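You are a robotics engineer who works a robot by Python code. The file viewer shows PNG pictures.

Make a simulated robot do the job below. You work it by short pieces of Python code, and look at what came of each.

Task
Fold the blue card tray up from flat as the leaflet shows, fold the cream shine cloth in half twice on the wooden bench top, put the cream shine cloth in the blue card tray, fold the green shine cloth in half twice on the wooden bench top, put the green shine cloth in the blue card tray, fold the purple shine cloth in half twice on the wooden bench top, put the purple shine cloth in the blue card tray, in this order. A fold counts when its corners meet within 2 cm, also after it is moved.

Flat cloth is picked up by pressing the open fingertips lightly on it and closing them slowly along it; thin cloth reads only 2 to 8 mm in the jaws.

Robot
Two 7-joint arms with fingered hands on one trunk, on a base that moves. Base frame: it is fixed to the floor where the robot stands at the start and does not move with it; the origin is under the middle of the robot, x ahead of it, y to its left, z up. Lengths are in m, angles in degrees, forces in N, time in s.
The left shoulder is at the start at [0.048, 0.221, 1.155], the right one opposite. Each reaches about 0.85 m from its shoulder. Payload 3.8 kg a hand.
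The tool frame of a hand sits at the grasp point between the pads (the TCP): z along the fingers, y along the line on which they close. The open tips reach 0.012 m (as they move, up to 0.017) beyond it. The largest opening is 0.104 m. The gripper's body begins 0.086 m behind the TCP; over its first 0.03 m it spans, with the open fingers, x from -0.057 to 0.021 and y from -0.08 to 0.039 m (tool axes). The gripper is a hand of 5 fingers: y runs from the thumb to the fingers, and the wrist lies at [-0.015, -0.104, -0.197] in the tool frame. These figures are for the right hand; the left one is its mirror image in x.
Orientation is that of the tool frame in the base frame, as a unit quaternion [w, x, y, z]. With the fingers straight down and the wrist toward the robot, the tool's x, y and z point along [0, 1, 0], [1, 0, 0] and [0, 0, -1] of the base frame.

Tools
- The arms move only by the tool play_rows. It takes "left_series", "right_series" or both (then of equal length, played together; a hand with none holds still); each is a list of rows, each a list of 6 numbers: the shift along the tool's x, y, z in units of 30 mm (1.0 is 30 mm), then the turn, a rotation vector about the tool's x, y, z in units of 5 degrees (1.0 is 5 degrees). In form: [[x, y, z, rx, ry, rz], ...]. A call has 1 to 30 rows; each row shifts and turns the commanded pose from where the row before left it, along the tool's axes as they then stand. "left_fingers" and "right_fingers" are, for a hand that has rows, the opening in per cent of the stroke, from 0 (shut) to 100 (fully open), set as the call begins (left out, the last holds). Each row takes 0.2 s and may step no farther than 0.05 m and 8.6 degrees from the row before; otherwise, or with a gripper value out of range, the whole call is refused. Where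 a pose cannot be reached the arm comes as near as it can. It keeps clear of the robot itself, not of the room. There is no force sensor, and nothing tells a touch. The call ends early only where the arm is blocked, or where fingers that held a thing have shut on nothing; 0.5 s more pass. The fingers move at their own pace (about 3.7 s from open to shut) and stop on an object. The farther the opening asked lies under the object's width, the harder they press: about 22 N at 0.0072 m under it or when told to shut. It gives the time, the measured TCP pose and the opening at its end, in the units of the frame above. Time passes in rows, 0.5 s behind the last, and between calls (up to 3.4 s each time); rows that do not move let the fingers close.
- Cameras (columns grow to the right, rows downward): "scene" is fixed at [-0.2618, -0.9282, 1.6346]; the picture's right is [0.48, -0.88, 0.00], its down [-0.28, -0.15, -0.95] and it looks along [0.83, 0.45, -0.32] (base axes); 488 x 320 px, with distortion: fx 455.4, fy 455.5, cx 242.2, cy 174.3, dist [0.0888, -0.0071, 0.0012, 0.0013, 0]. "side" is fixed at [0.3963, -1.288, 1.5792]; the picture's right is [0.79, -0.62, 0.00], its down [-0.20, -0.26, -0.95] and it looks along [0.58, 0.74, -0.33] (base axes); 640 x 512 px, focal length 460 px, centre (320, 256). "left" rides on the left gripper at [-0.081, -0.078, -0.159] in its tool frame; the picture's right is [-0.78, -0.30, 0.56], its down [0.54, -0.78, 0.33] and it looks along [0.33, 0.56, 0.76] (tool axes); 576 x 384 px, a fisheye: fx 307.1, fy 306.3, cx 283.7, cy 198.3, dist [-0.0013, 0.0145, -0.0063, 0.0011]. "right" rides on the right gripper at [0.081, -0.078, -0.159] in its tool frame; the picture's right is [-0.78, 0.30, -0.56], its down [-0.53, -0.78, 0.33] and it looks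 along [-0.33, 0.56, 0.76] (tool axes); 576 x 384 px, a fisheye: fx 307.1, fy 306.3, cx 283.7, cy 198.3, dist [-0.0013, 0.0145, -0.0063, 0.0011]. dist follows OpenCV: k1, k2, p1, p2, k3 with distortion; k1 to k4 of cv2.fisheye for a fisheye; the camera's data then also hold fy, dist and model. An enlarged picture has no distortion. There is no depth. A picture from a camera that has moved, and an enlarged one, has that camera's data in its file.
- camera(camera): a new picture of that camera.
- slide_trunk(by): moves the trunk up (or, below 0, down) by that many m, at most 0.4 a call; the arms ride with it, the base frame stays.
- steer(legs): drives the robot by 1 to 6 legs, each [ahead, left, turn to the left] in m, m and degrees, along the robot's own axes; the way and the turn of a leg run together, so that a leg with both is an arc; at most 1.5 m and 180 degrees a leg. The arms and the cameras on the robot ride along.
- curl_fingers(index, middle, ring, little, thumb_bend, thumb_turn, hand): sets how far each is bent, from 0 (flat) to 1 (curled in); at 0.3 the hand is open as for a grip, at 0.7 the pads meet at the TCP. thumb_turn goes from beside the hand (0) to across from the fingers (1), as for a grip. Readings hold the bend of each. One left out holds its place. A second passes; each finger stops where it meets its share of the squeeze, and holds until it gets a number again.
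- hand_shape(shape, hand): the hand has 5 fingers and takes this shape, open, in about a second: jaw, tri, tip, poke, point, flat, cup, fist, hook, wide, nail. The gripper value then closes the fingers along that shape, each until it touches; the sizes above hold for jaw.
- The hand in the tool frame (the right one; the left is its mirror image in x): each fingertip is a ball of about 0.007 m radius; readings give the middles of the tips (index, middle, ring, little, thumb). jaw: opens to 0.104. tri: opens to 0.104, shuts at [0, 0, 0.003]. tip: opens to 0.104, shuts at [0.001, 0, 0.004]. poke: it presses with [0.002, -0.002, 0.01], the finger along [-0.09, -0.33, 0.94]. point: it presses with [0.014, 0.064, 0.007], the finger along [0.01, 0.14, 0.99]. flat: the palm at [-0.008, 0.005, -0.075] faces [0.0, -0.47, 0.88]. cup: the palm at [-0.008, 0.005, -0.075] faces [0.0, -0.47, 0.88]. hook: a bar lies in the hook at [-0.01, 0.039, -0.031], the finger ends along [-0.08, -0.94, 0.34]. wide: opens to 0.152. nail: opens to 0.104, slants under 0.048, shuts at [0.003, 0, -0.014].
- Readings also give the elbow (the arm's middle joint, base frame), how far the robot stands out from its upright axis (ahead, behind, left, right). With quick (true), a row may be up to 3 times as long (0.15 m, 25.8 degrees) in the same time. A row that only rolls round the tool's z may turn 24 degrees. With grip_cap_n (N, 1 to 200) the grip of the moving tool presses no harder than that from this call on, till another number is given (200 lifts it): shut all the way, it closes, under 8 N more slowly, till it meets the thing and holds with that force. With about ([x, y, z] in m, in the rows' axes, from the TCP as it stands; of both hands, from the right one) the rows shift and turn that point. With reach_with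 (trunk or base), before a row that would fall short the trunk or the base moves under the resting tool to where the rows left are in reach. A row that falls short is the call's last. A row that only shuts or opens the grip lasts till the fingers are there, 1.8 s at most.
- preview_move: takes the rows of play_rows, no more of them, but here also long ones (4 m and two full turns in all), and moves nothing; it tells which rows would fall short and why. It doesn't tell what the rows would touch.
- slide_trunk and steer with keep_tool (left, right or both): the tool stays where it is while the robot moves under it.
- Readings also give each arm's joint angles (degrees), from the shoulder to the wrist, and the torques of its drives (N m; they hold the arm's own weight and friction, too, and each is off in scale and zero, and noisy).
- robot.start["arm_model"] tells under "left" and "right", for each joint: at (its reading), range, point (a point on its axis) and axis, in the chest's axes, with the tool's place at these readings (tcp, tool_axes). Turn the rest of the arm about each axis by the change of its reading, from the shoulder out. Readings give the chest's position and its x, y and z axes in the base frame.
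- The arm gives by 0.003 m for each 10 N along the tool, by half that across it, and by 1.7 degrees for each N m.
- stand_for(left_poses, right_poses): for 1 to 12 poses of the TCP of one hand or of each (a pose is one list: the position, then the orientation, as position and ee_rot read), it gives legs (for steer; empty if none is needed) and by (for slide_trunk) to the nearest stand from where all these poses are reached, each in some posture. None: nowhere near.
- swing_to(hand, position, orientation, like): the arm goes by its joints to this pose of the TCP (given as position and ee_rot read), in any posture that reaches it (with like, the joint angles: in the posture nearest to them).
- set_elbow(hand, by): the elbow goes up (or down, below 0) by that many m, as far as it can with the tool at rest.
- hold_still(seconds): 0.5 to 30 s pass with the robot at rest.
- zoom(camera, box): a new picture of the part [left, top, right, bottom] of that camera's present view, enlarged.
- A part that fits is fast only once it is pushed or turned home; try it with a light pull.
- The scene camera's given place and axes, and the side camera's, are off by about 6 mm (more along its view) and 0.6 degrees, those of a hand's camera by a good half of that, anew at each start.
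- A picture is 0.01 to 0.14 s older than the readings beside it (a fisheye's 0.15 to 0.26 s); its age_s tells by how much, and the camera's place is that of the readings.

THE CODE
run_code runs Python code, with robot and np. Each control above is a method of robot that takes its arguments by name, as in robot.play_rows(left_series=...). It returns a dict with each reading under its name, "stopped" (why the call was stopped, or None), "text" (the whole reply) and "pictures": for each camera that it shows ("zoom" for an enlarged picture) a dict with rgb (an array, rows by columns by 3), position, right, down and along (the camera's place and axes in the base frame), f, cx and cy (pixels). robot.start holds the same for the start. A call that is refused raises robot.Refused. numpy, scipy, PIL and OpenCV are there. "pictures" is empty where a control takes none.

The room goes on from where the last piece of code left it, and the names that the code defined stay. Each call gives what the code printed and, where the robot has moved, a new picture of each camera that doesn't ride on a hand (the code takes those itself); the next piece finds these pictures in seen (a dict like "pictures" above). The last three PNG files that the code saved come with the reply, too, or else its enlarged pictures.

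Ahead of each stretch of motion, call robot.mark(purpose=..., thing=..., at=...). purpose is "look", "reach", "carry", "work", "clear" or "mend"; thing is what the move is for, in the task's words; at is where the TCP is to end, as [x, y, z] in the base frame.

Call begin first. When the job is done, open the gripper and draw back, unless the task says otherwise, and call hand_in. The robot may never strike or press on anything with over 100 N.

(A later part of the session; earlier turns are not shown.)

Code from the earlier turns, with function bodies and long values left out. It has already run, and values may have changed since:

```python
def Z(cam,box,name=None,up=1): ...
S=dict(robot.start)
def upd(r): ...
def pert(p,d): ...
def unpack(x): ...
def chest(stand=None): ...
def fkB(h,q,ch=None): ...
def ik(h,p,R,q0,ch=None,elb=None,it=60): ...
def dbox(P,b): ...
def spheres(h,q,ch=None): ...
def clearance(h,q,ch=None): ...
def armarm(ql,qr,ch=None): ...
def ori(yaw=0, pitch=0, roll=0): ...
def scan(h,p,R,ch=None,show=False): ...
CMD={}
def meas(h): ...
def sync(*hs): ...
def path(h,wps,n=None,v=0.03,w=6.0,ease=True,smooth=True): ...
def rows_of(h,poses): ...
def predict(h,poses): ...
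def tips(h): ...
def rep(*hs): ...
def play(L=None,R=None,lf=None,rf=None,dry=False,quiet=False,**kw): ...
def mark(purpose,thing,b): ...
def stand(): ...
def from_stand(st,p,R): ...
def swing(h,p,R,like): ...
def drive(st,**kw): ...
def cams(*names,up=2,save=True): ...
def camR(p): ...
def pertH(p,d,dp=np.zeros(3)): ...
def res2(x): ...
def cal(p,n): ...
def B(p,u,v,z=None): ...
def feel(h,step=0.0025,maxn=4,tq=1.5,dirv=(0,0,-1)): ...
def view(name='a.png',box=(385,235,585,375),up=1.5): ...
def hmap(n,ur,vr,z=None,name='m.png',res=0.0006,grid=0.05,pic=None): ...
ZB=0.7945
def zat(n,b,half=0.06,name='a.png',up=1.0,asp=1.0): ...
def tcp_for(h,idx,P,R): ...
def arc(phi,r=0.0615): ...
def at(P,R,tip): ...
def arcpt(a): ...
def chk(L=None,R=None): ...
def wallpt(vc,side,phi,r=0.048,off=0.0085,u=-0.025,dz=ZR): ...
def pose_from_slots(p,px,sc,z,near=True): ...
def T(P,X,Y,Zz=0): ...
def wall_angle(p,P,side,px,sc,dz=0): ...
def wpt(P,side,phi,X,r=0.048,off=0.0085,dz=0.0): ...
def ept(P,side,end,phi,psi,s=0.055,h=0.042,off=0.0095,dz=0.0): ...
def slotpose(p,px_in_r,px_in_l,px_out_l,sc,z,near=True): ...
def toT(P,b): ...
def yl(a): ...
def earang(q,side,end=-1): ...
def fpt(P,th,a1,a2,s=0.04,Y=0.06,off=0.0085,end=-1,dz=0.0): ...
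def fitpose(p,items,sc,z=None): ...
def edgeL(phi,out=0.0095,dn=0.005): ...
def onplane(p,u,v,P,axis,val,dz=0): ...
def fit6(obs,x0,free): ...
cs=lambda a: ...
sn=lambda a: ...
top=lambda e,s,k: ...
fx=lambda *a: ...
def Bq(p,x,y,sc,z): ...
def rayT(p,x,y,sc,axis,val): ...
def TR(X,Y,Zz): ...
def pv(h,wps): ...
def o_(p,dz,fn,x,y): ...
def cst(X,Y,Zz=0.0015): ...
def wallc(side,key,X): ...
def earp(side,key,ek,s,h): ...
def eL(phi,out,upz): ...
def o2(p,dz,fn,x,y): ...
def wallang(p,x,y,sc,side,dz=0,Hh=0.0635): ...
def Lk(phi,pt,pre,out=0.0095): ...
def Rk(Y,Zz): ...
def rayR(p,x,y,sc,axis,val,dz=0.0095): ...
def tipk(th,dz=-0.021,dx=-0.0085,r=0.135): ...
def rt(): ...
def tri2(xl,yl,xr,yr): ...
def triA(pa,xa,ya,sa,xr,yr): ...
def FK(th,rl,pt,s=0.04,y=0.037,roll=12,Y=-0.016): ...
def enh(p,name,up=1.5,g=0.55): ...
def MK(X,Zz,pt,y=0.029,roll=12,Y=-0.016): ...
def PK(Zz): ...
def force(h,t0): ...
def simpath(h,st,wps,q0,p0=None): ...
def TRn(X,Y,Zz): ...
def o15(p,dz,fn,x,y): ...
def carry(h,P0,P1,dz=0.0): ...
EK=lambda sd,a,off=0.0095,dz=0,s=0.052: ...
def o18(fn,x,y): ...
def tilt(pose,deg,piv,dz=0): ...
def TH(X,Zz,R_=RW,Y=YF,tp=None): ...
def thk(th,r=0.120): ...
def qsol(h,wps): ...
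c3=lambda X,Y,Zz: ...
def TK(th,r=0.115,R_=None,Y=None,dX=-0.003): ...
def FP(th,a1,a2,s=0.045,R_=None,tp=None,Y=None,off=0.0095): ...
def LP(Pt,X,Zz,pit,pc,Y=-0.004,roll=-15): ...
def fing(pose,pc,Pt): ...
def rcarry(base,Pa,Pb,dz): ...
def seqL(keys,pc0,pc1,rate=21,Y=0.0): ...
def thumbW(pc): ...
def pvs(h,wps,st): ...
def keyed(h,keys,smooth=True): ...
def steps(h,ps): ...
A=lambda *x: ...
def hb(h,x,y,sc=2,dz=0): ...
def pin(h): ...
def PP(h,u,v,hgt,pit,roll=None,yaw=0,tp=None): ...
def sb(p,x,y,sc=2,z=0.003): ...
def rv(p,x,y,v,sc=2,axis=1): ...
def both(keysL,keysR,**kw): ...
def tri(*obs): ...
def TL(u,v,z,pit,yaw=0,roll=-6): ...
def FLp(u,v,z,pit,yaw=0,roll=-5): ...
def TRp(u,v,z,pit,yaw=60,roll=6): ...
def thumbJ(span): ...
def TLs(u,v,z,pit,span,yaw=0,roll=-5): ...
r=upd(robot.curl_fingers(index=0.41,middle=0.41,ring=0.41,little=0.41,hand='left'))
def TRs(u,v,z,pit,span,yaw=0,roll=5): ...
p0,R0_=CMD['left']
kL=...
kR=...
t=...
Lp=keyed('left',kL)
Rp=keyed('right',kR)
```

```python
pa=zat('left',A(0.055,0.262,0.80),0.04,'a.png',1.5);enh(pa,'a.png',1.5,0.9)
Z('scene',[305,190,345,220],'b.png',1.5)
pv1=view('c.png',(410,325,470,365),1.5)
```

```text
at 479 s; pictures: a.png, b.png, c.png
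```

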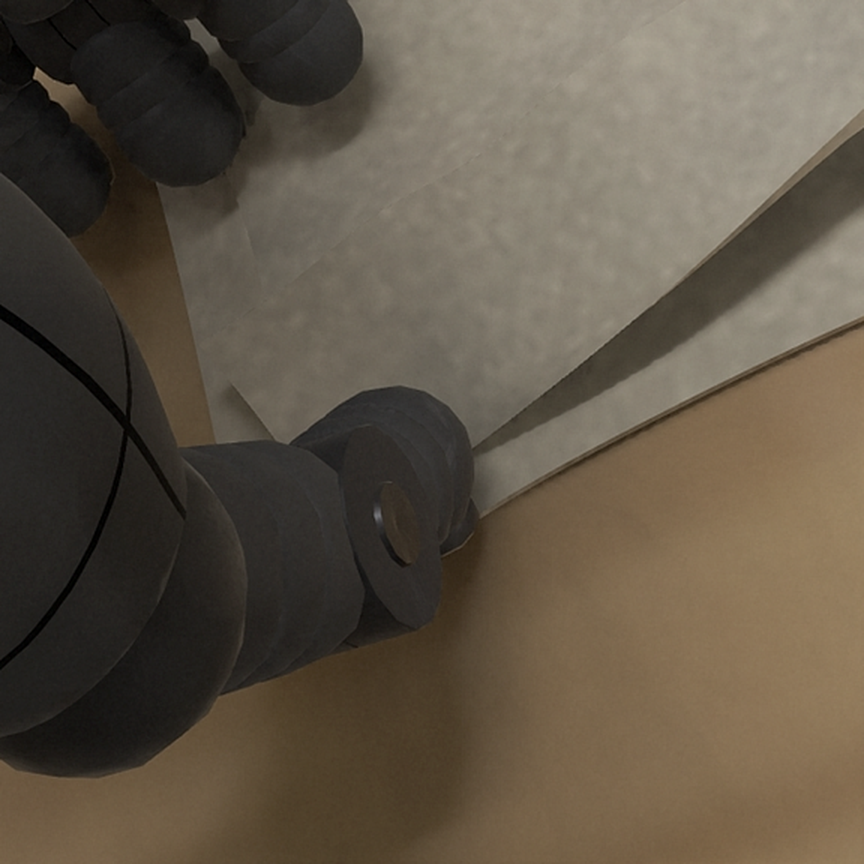

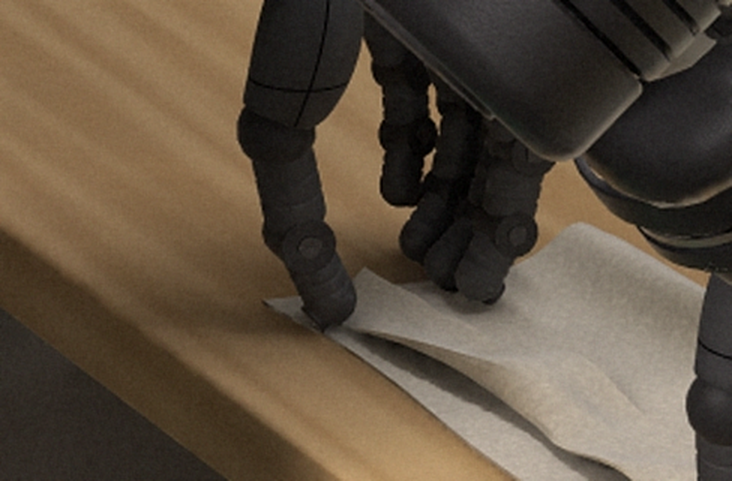

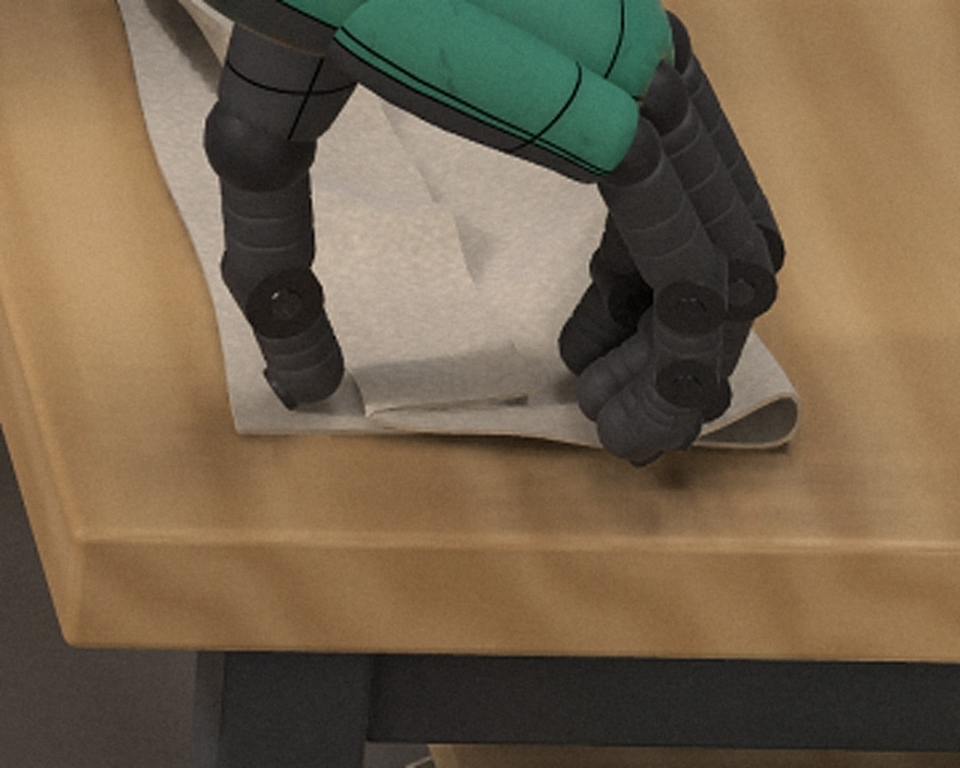

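```python
gL=TLs(0.045,0.266,0.8042,1.0,0.065,roll=-3);gR=TRs(0.053,0.054,0.8115,3,0.075,roll=6)
both([(2,gL),(3,gL)],[(2,gR),(3,gR)],lf=33,rf=57)
print(tips('left').round(4),S['left_bend'],tips('right').round(4),S['right_bend'])
pa=hmap('left',(0.0,0.18),(0.0,0.32),z=ZB+0.006,name='m.png',res=0.0003,grid=0.02)
pb=hmap('right',(0.0,0.18),(0.0,0.32),z=ZB+0.0155,name='n.png',res=0.0003,grid=0.02)
pv1=view('c.png',(410,325,470,365),1.5)
```

```text
(np.float64(0.0053), np.float64(1.8)) (np.float64(0.0041), np.float64(0.0))
 chk left err 0.0 (0.06, 'elb', 'shirts') [ 15.  21. -58. 118. -11. -84.  61.] [-0.188  0.575  0.946]
 chk right err 0.0 (0.069, 'palm2', 'bench') [ 22.  75. -59. 131.  10. -50.  81.] [-0.204 -0.227  1.13 ]
 armarm (0.022, 'cam', 'cam')
left p [0.0791 0.2657 0.8111] err mm [ 0.7 -0.5  3. ] rot [-0.2 -0.4  0.2] gap 0.0521 q [15.0, 21.3, -57.4, 118.5, -11.0, -83.9, 61.3] elb [-0.188  0.574  0.946] (0.063, 'elb', 'shirts')
right p [0.0898 0.0545 0.8183] err mm [-1.5  0.7  2.3] rot [ 0.2 -0.1  0.1] gap 0.0617 q [21.4, 75.9, -59.0, 131.4, 10.1, -50.4, 81.0] elb [-0.204 -0.228  1.132] (0.072, 'palm2', 'bench')
[[0.1092 0.2593 0.8081]
 [0.116  0.2769 0.8081]
 [0.1092 0.2936 0.8091]
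 [0.1114 0.3084 0.8221]
 [0.0458 0.2658 0.807 ]] [0.52, 0.47, 0.53, 0.53, 0.5, 1.0] [[0.1267 0.0611 0.8165]
 [0.1266 0.044  0.8154]
 [0.1268 0.0283 0.8176]
 [0.1281 0.0099 0.8276]
 [0.0491 0.0552 0.8136]] [0.47, 0.47, 0.47, 0.48, 0.45, 0.99]
at 481 s; pictures: scene, side, m.png, n.png, c.png
```

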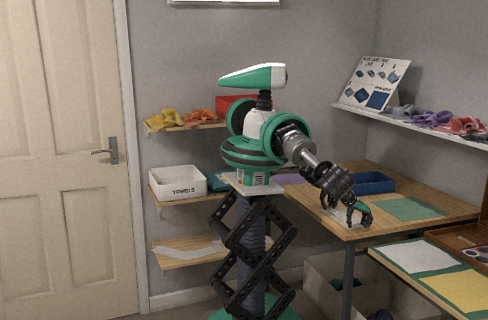

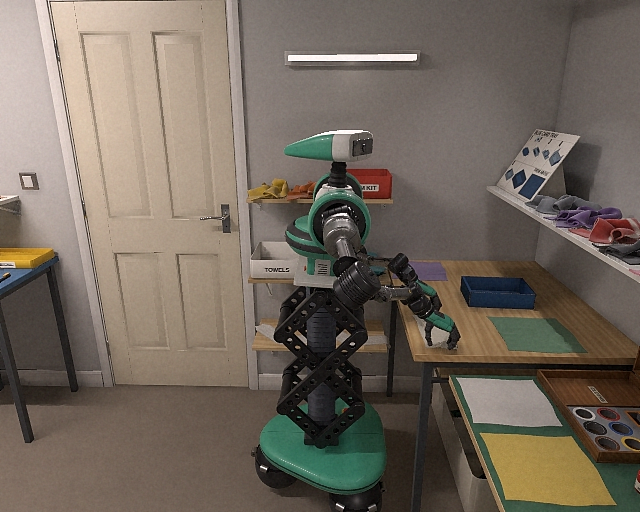

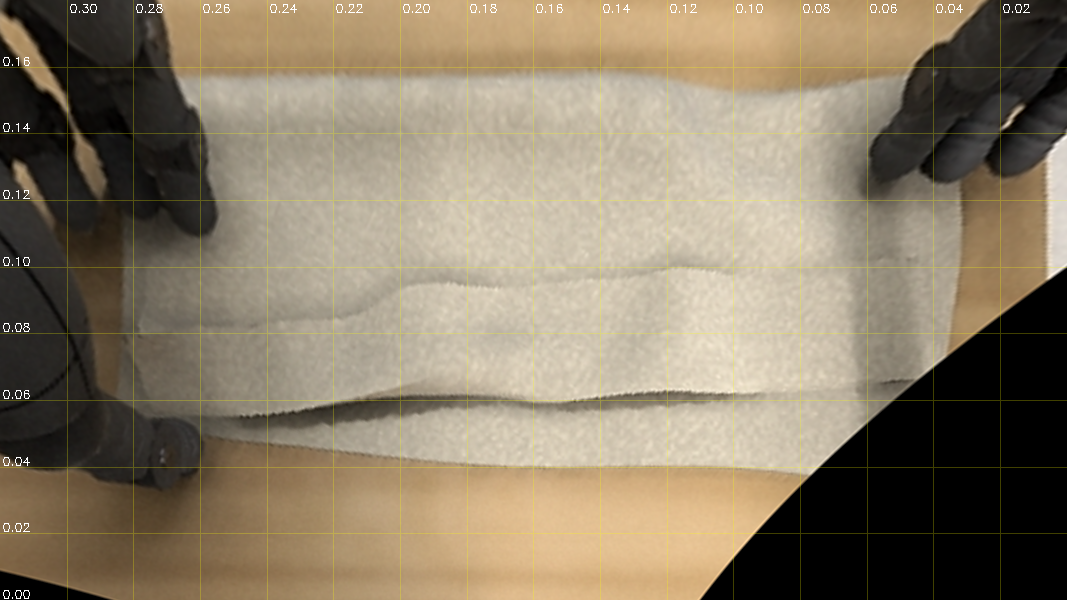

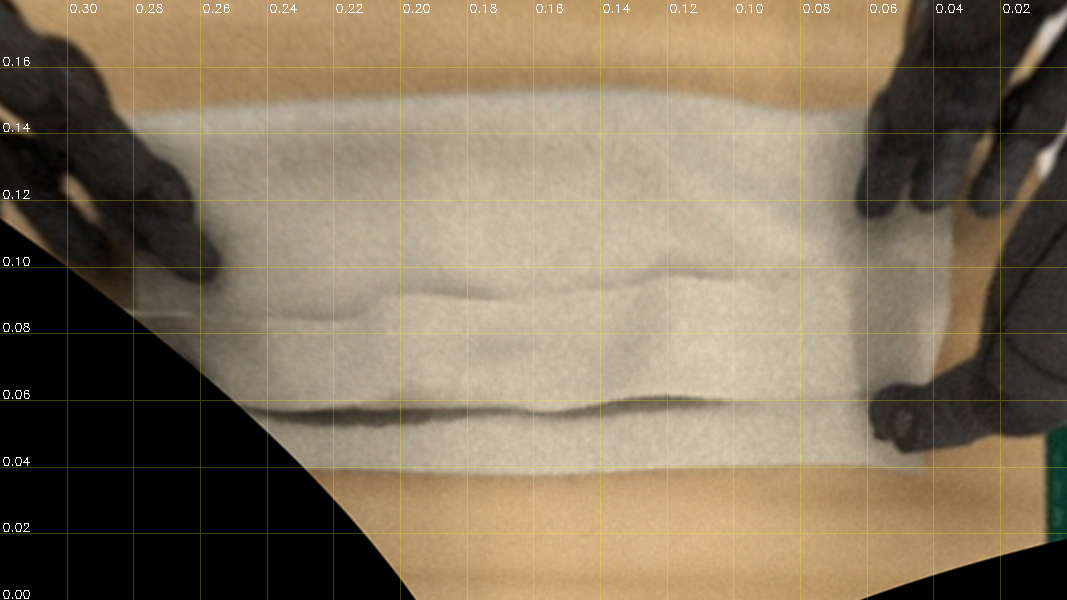

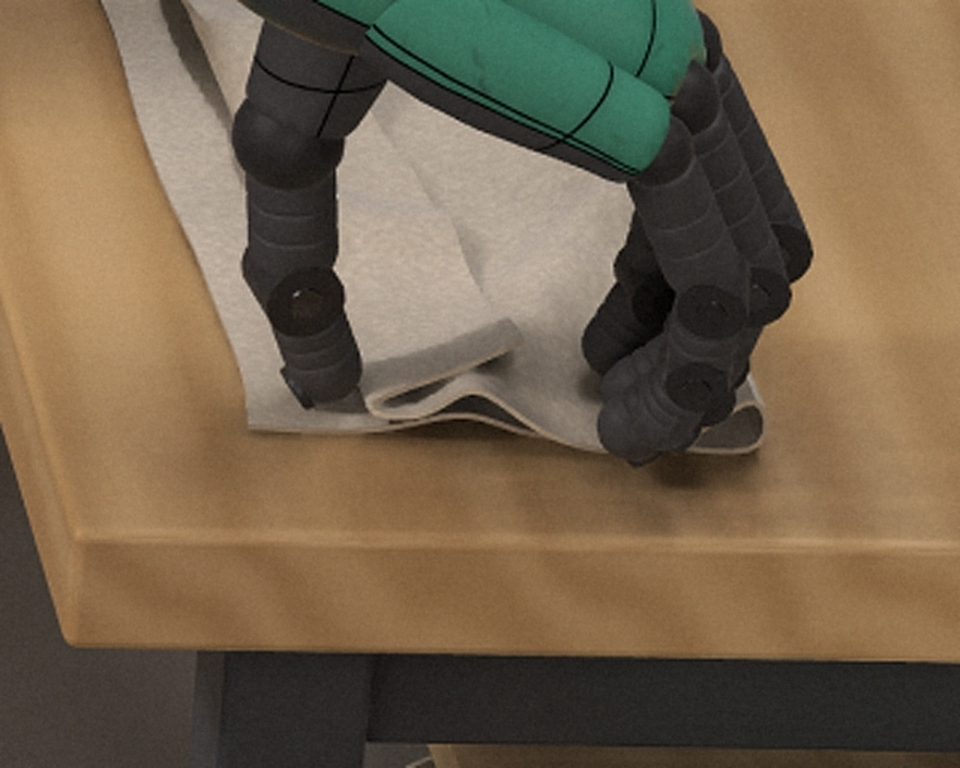

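```python
r=robot.camera(camera='left');print(r['text'][:1500]);print([k for k in r])
```

```text
taken
['stopped', 'text', 'taken', 'pictures']
at 481 s; pictures: none, as the robot has not moved
```

```python
r=upd(robot.hold_still(seconds=0.5));rep()
print(tips('left').round(4),S['left_bend'],tips('right').round(4),S['right_bend'])
pv1=view('c.png',(410,325,470,365),1.5)
hp=cams('left','right',up=1.5)
```

```text
left p [0.0795 0.266  0.8108] err mm [ 1.  -0.2  2.7] rot [-0.1 -0.7  0.1] gap 0.0337 q [15.0, 21.4, -57.6, 118.5, -11.4, -83.7, 61.4] elb [-0.188  0.574  0.946] (0.063, 'elb', 'shirts')
right p [0.0888 0.0547 0.8184] err mm [-2.5  1.   2.4] rot [0.2 0.  0.1] gap 0.0442 q [21.4, 76.0, -59.0, 131.5, 10.2, -50.4, 81.0] elb [-0.204 -0.228  1.132] (0.072, 'palm2', 'bench')
[[0.1001 0.2596 0.8074]
 [0.1058 0.2773 0.8082]
 [0.0978 0.2922 0.8098]
 [0.1    0.3087 0.8211]
 [0.0581 0.2662 0.8083]] [0.59, 0.55, 0.61, 0.61, 0.58, 1.0] [[0.1172 0.0615 0.8164]
 [0.1164 0.0442 0.8151]
 [0.1129 0.0281 0.8173]
 [0.1129 0.0106 0.8273]
 [0.0576 0.055  0.8138]] [0.54, 0.54, 0.58, 0.58, 0.52, 1.0]
at 482 s; pictures: scene, side, c.png, h.png
```

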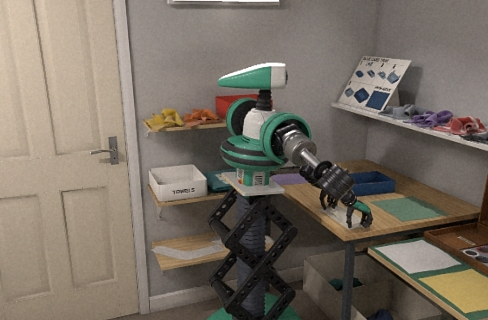

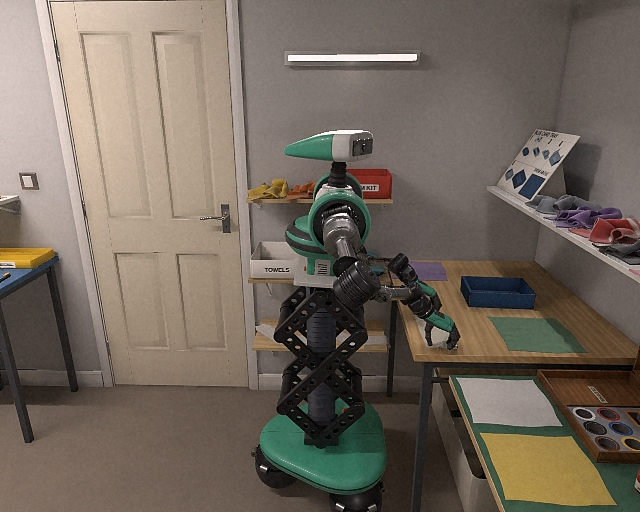

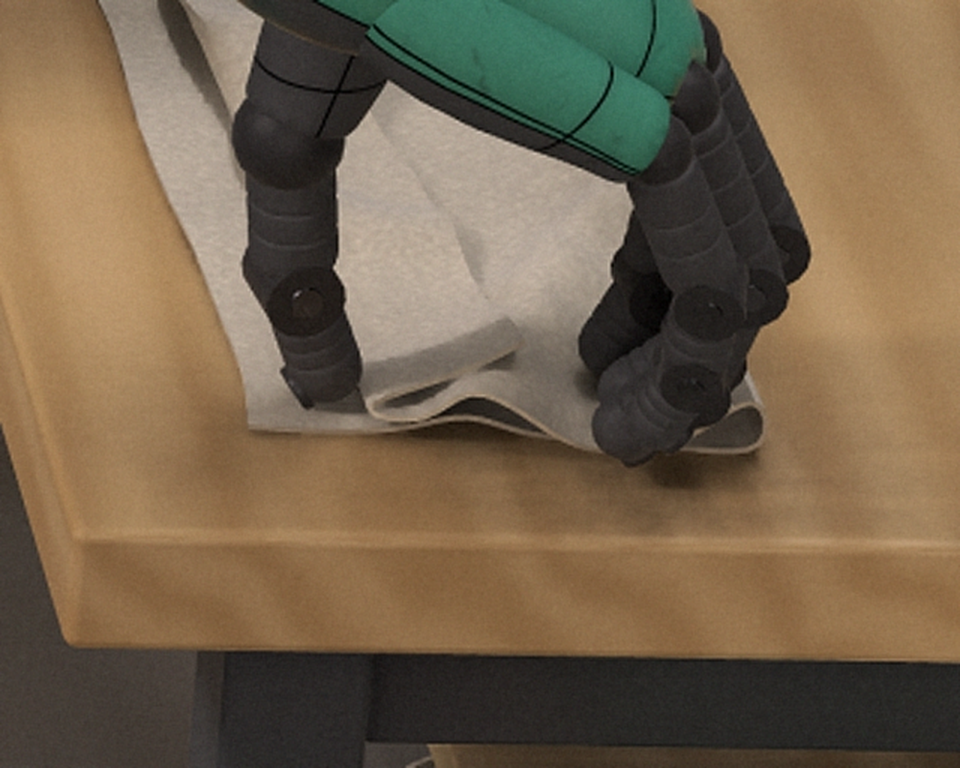

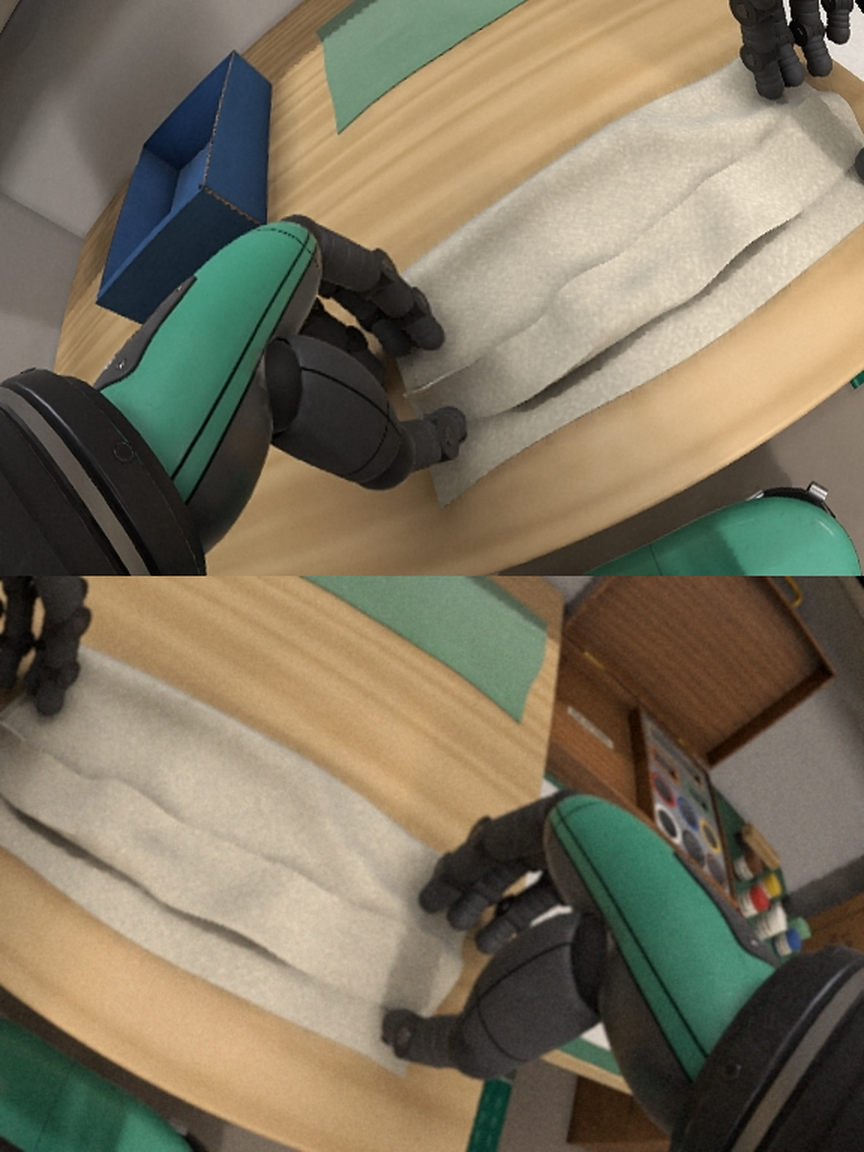

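```python
pL,RL_=CMD['left'];pR,RR_=CMD['right']
kL=[(3,(pL+[0.003,0,0.022],RL_)),(8,(A(0.125,0.260,0.858),ori(0,2,-7)))]
kR=[(3,(pR+[0.003,0,0.022],RR_)),(8,(A(0.130,0.054,0.867),ori(0,3,7)))]
both(kL,kR)
print(S['left_finger_gap'],S['right_finger_gap'])
pa=hmap('left',(0.0,0.18),(0.0,0.32),z=ZB+0.006,name='m.png',res=0.0003,grid=0.02)
pv1=view('c.png',(400,300,470,356),2)
Z('scene',[310,195,380,240],'b.png',1.5)
```

```text
(np.float64(0.0136), np.float64(1.2)) (np.float64(0.0118), np.float64(0.3))
 chk left err 0.0001 (0.063, 'elb', 'shirts') [ 21.  19. -52. 118.  -3. -85.  57.] [-0.158  0.563  0.952]
 chk right err 0.0001 (0.075, 'palm2', 'bench') [ 29.  75. -55. 131.  25. -53.  72.] [-0.191 -0.228  1.139]
 armarm (0.022, 'cam', 'cam')
left p [0.1247 0.2596 0.859 ] err mm [-0.3 -0.4  1. ] rot [-0.3 -0.1 -0.1] gap 0.0498 q [20.1, 18.4, -51.1, 118.2, -3.4, -84.7, 56.6] elb [-0.16   0.562  0.951] (0.075, 'elb', 'shirts')
right p [0.1284 0.0544 0.8674] err mm [-1.6  0.4  0.4] rot [ 0.1 -0.1  0.1] gap 0.0578 q [28.4, 75.9, -54.3, 131.2, 24.7, -52.7, 72.4] elb [-0.193 -0.229  1.14 ] (0.12, 'palm2', 'bench')
0.0498 0.0578
at 484 s; pictures: scene, side, m.png, c.png, b.png
```

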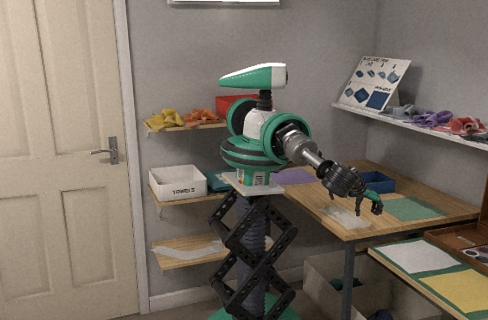

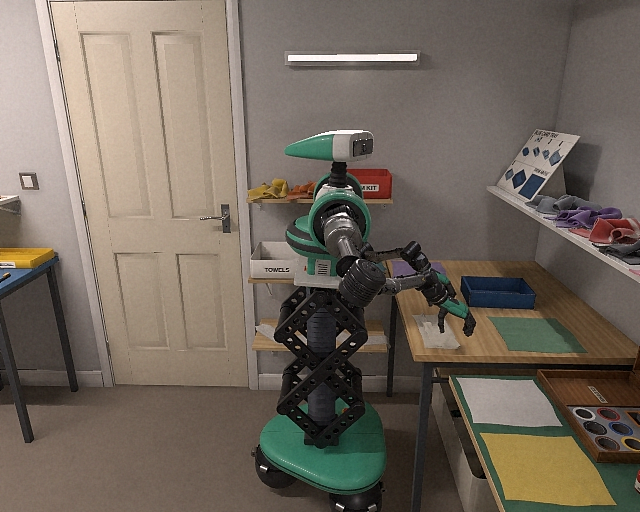

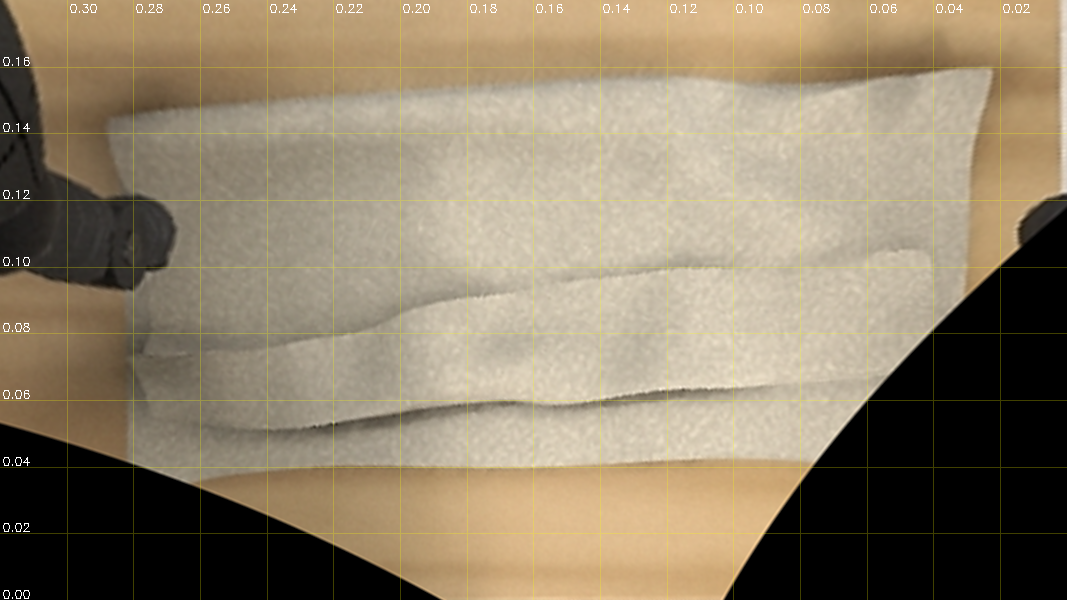

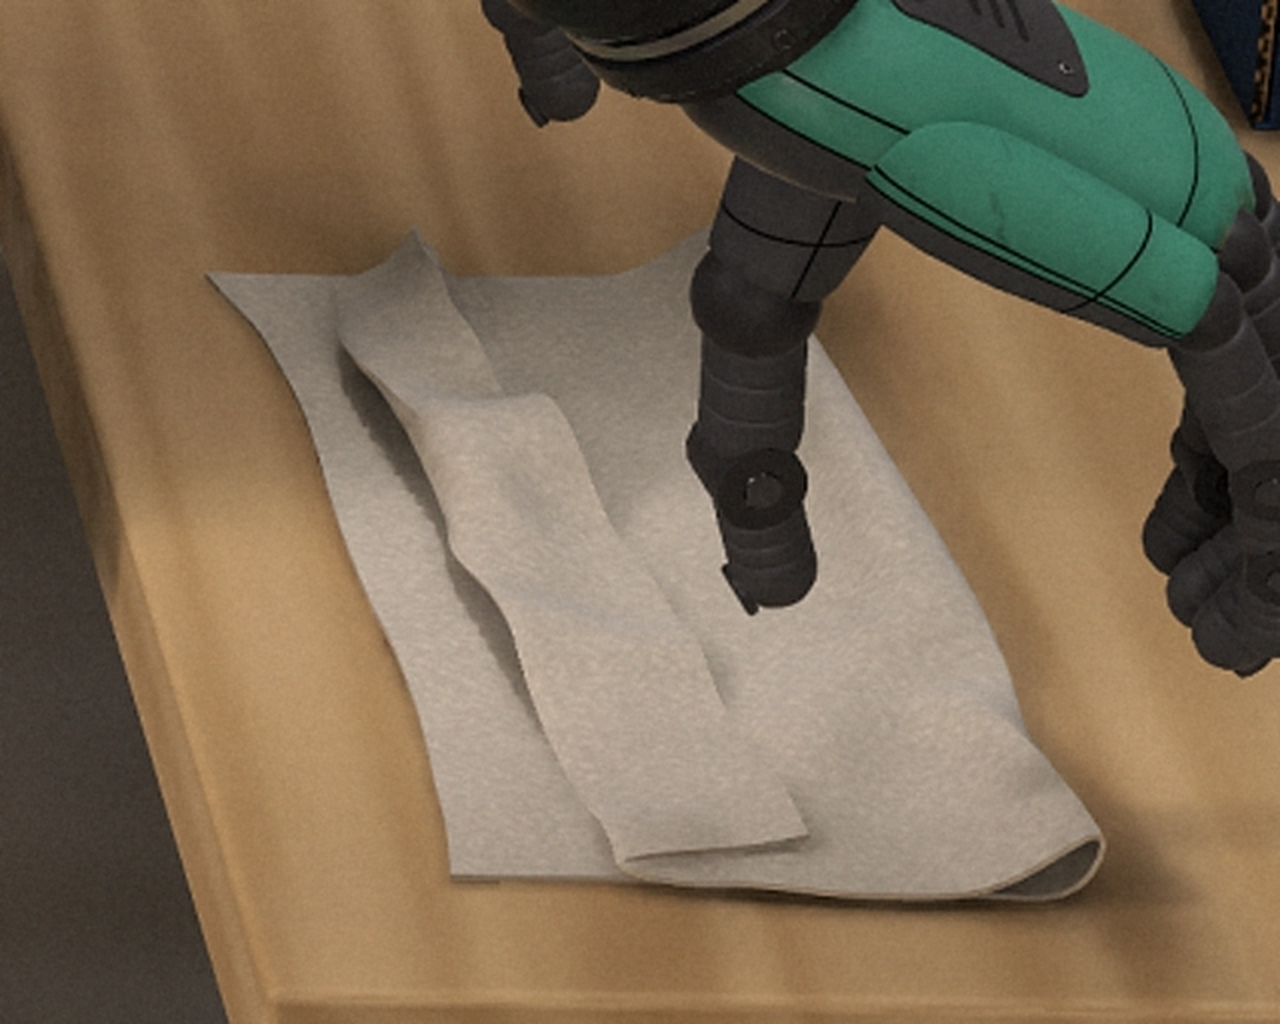

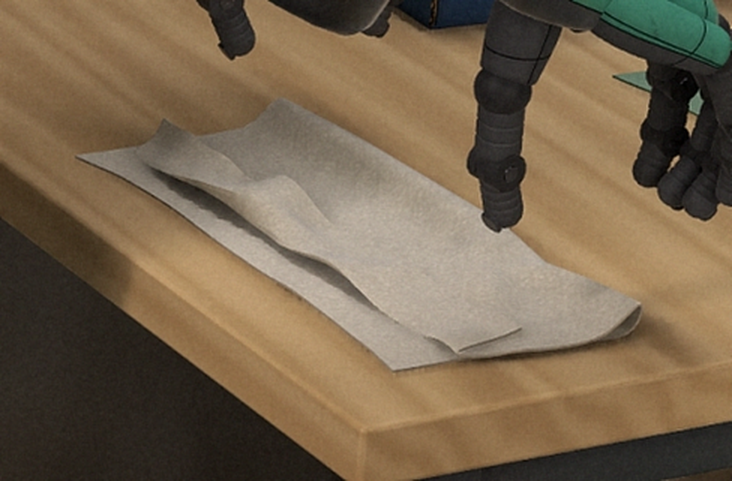

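```python
def GP(h,u,v,zt,pit=2.5,roll=None,yaw=0):
    # TCP over (u,v); tips' centre height zt (left-arm reckoning)
    R_=ori(yaw,pit,(5.5 if h=='right' else -5.5) if roll is None else roll);return (A(u,v,zt+0.0035+(0.0072 if h=='right' else 0)),R_)
gL=GP('left',0.1155,0.260,0.8055);gR=GP('right',0.1315,0.055,0.8055)
up=lambda g,d:(g[0]+[0,0,d],g[1])
mark('reach','cream shine cloth',gL[0])
both([(4,up(gL,0.02)),(8,gL)],[(4,up(gR,0.02)),(8,gR)],lf=19,rf=26)
print(tips('left').round(4),tips('right').round(4))
pv1=view('c.png',(410,325,470,365),1.5)
```

```text
(np.float64(0.009), np.float64(0.5)) (np.float64(0.0091), np.float64(0.5))
 chk left err 0.0001 (0.063, 'palm2', 'bench') [ 17.  19. -54. 113.  -8. -79.  60.] [-0.176  0.566  0.946]
 chk right err 0.0001 (0.07, 'palm2', 'bench') [ 26.  70. -57. 124.  17. -52.  73.] [-0.186 -0.216  1.108]
 armarm (0.022, 'cam', 'cam')
left p [0.1148 0.2597 0.8121] err mm [-0.7 -0.3  3.1] rot [-0.2 -0.2 -0.4] gap 0.0281 q [17.4, 19.7, -54.5, 113.7, -8.0, -78.7, 59.7] elb [-0.175  0.567  0.947] (0.066, 'palm2', 'bench')
right p [0.1303 0.0555 0.8186] err mm [-1.2  0.5  2.4] rot [ 0.4 -0.1  0.1] gap 0.0257 q [27.4, 70.3, -59.1, 124.6, 17.6, -50.9, 73.5] elb [-0.185 -0.218  1.113] (0.072, 'palm2', 'bench')
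[[0.1362 0.2531 0.8097]
 [0.1373 0.2703 0.8079]
 [0.137  0.2876 0.8101]
 [0.1392 0.3027 0.8218]
 [0.0926 0.2602 0.8073]] [[0.1508 0.0614 0.8164]
 [0.1514 0.0449 0.8148]
 [0.1518 0.0287 0.8154]
 [0.1544 0.0117 0.8269]
 [0.1093 0.0555 0.8148]]
at 486 s; pictures: scene, side, c.png
```

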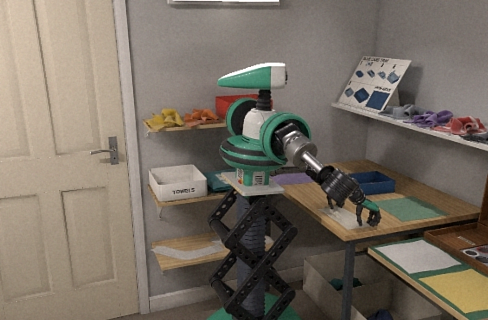

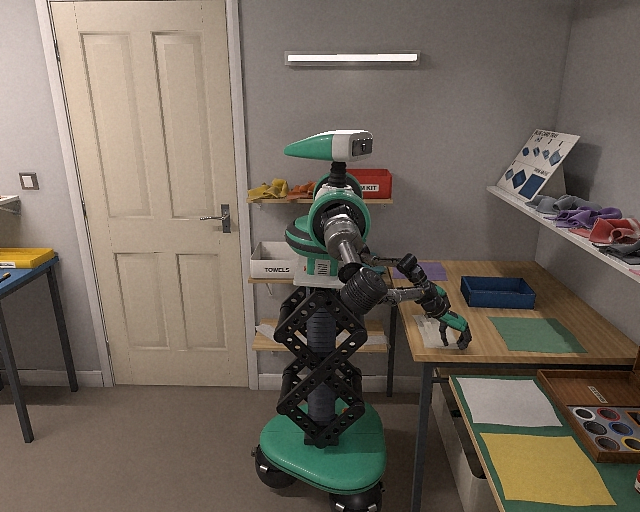

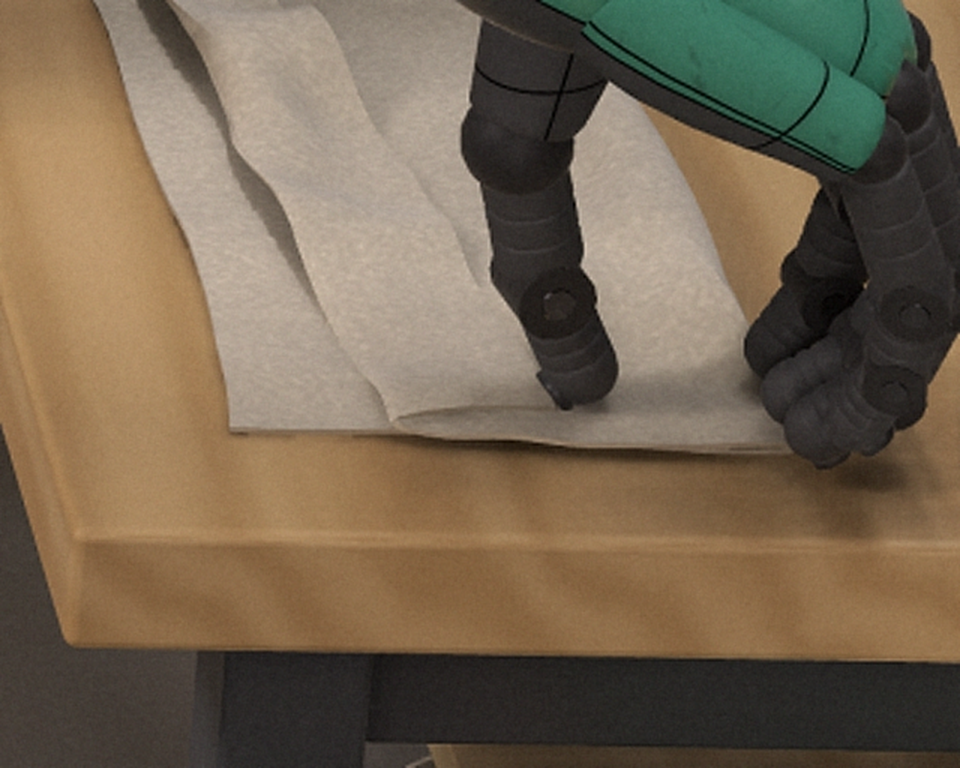

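```python
mark('mend','cream shine cloth: hang it by the fold',A(0.125,0.26,0.93))
play(L=[CMD['left']]*6,R=[CMD['right']]*6,lf=0,rf=0)
pv0=view('a.png',(410,325,470,365),1.2)
kL=[(3,PP('left',0.112,0.260,0.025,3)),(11,PP('left',0.125,0.260,0.122,5))];kR=[(3,PP('right',0.128,0.055,0.025,3)),(11,PP('right',0.128,0.055,0.122,5))]
both(kL,kR)
pv1=view('c.png',(400,280,490,352),2)
Z('scene',[300,165,390,240],'b.png',1.5)
```

```text
left p [0.1149 0.2584 0.8125] err mm [-0.6 -1.6  3.5] rot [-0.3 -0.4 -0.4] gap 0.0 q [17.4, 19.6, -54.6, 113.7, -8.2, -78.5, 59.8] elb [-0.175  0.567  0.947] (0.066, 'palm2', 'bench')
right p [0.13   0.0563 0.819 ] err mm [-1.5  1.3  2.8] rot [ 0.2 -0.2  0.1] gap 0.0 q [27.3, 70.3, -59.1, 124.8, 17.1, -51.2, 73.7] elb [-0.184 -0.218  1.112] (0.072, 'palm2', 'bench')
(np.float64(0.0154), np.float64(0.3)) (np.float64(0.0152), np.float64(0.3))
 chk left err 0.0001 (0.068, 'palm2', 'bench') [ 26.  15. -50. 124.  -3. -96.  54.] [-0.134  0.547  0.958]
 chk right err 0.0001 (0.076, 'palm2', 'bench') [ 36.  81. -51. 138.  34. -59.  70.] [-0.195 -0.235  1.17 ]
 armarm (0.022, 'cam', 'cam')
left p [0.1264 0.2579 0.9328] err mm [-0.1 -0.8  0.5] rot [-0.2 -0.2  0.1] gap 0.0 q [25.2, 15.2, -49.8, 124.8, -3.5, -95.5, 53.7] elb [-0.134  0.546  0.957] (0.089, 'elb', 'shirts')
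right p [0.1286 0.0555 0.9409] err mm [-1.3  0.2  0.6] rot [ 0.1 -0.2  0. ] gap 0.0 q [34.8, 81.1, -49.8, 139.0, 33.8, -58.8, 70.9] elb [-0.195 -0.236  1.171] (0.194, 'palm2', 'bench')
at 493 s; pictures: scene, side, a.png, c.png, b.png
```

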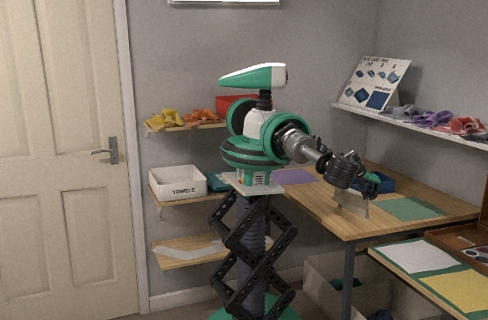

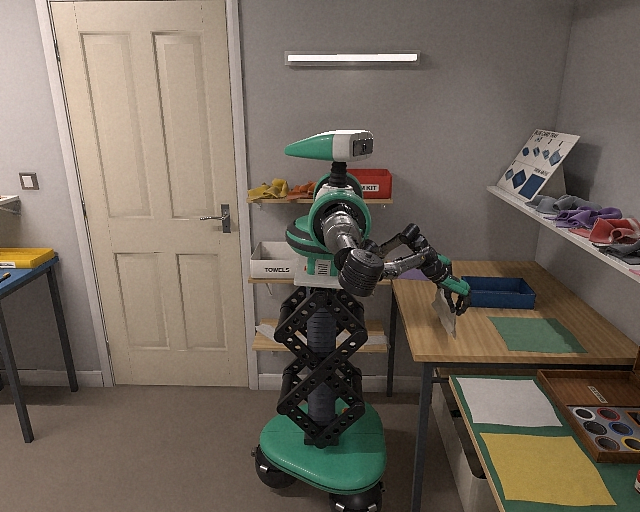

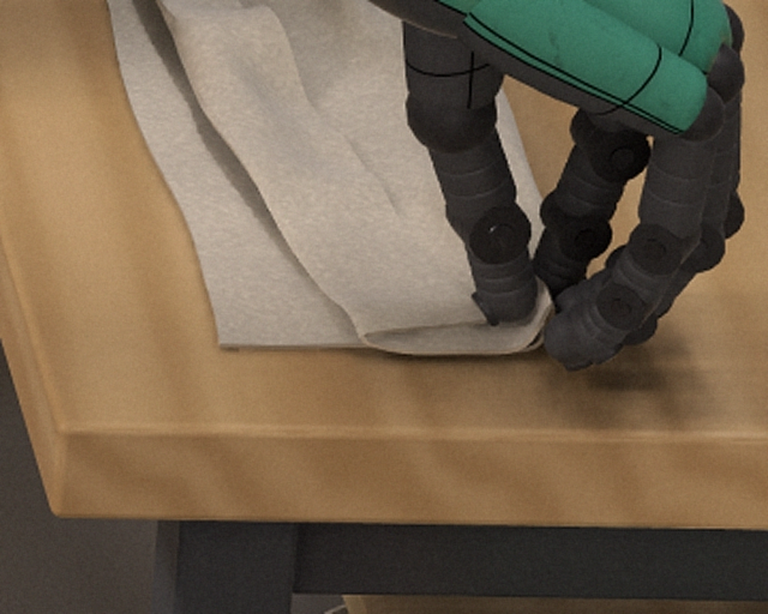

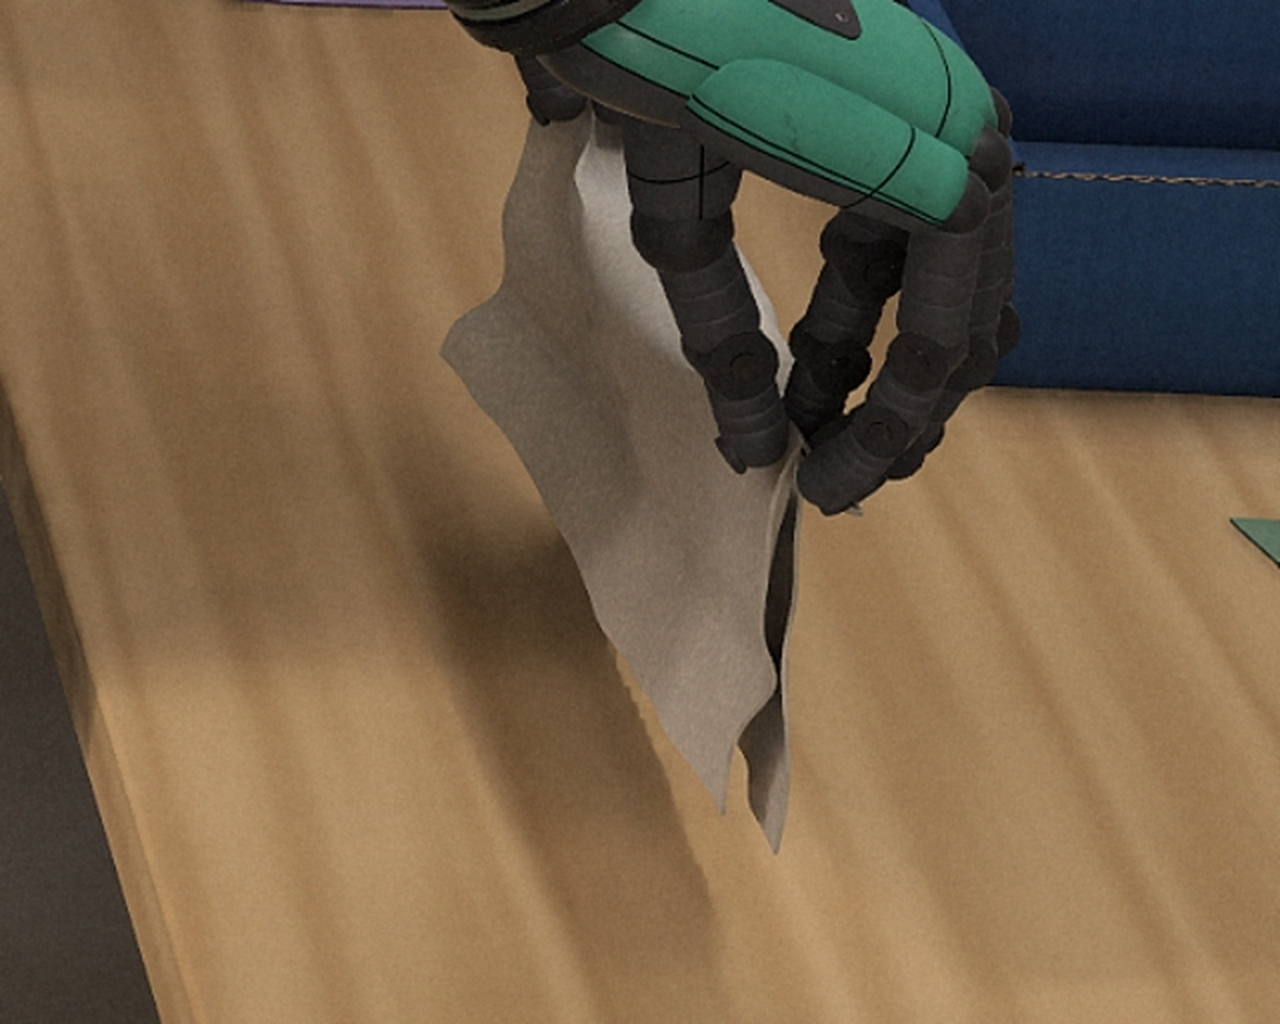

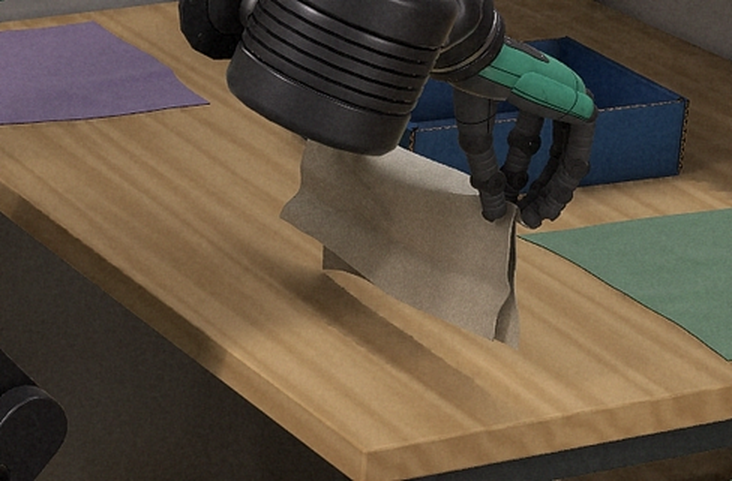

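```python
ps=cal(Z('scene',[320,180,380,230],'b.png',2),'scene');enh(ps,'b.png',2,0.8)
hp=cams('left','right',up=1.5)
print(pin('left'),tips('left')[4],tips('right')[4])
print('top R',rv(pv1,724,815,0.040),'bot R',rv(pv1,777,854,0.036),'top L',rv(pv1,441,355,0.28))
```

```text
[ 0.0015 -0.0013  0.0037] [0.1187 0.2572 0.9286] [0.1194 0.056  0.9365]
top R [0.1184 0.04   0.8396] bot R [0.1302 0.036  0.832 ] top L [0.0985 0.28   0.8432]
at 493 s; pictures: b.png, h.png
```

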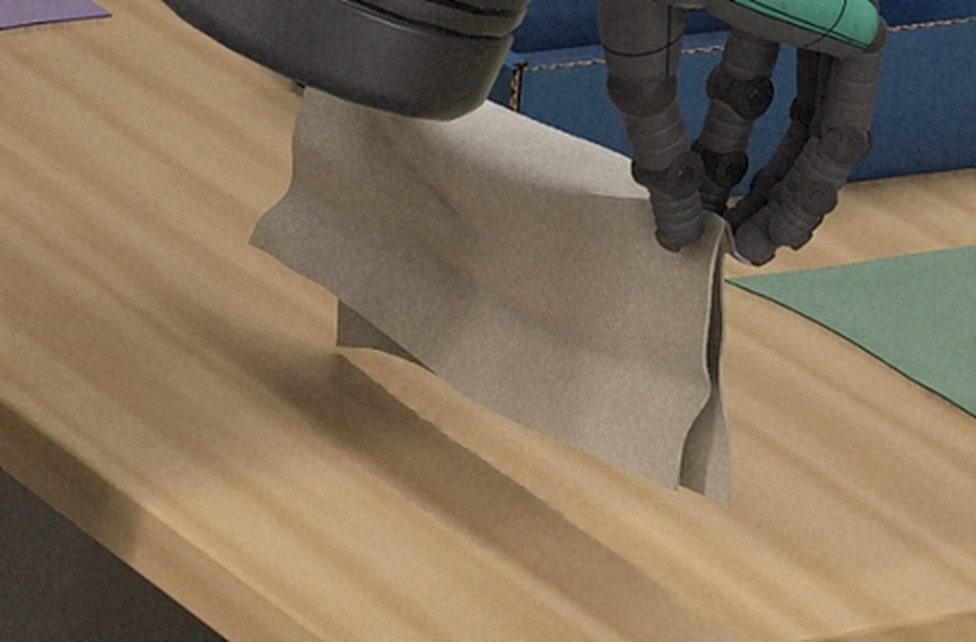

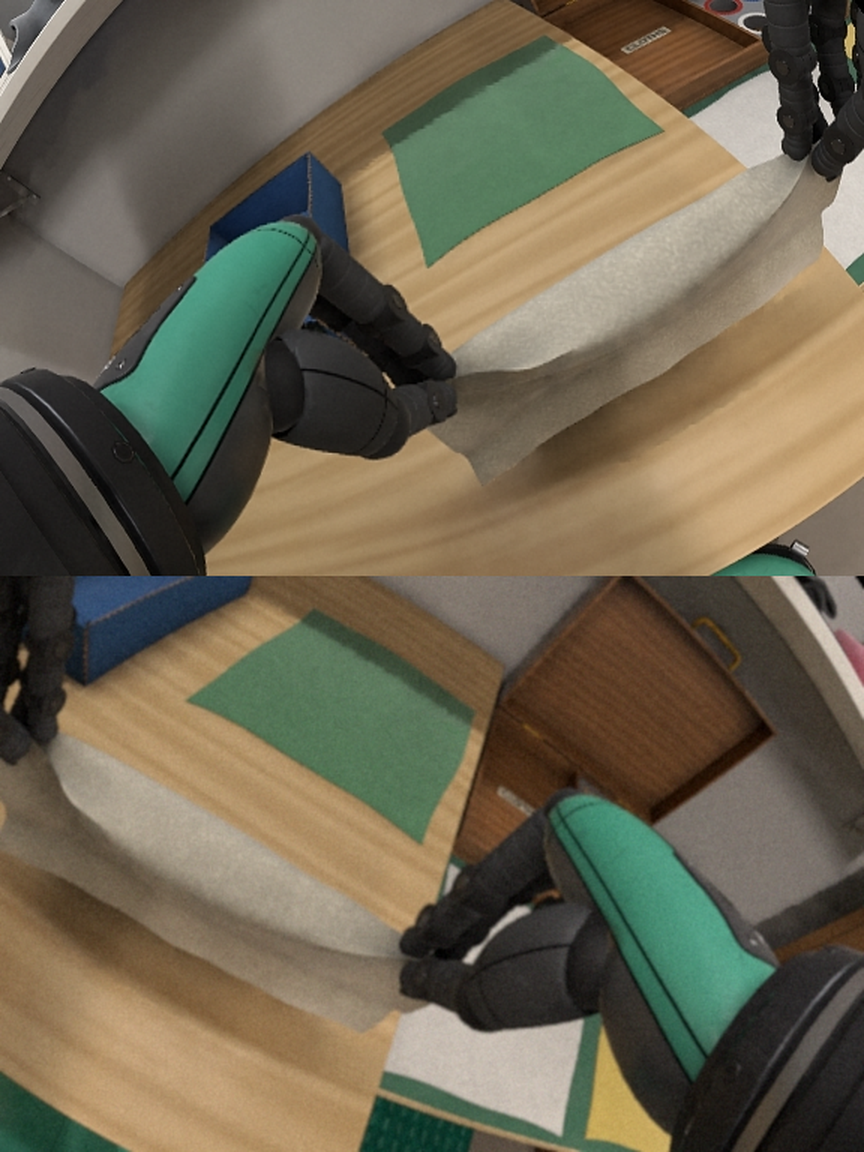

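```python
for v_ in (0.265,0.275,0.285): print(v_,rv(ps,338,346,v_).round(4),rv(ps,250,241,v_).round(4))
print(tri((ps,250/2,241/2,0),(pv1,441/2,355/2,0)),tri((ps,680/2,488/2,0),(pv1,724/2,815/2,0)),tri((ps,728/2,507/2,0),(pv1,777/2,854/2,0)))
pl=cal(hp['left'],'left');print(tri((pl,482/1.5,486/1.5,0),(pv1,441/2,355/2,0)))
pa=zat('right',A(0.13,0.255,0.915),0.05,'a.png',1.5);enh(pa,'a.png',1.5,0.8)
pb=zat('left',A(0.125,0.25,0.915),0.05,'b.png',1.5);enh(pb,'b.png',1.5,0.8)
```

```text
0.265 [0.1294 0.265  0.8035] [0.089  0.265  0.8507]
0.275 [0.1359 0.275  0.7987] [0.0953 0.275  0.8462]
0.285 [0.1424 0.285  0.7939] [0.1015 0.285  0.8417]
[0.0985 0.28   0.8436] [0.1177 0.0374 0.8414] [0.1265 0.0229 0.8394]
[0.0991 0.2807 0.843 ]
at 493 s; pictures: a.png, b.png
```

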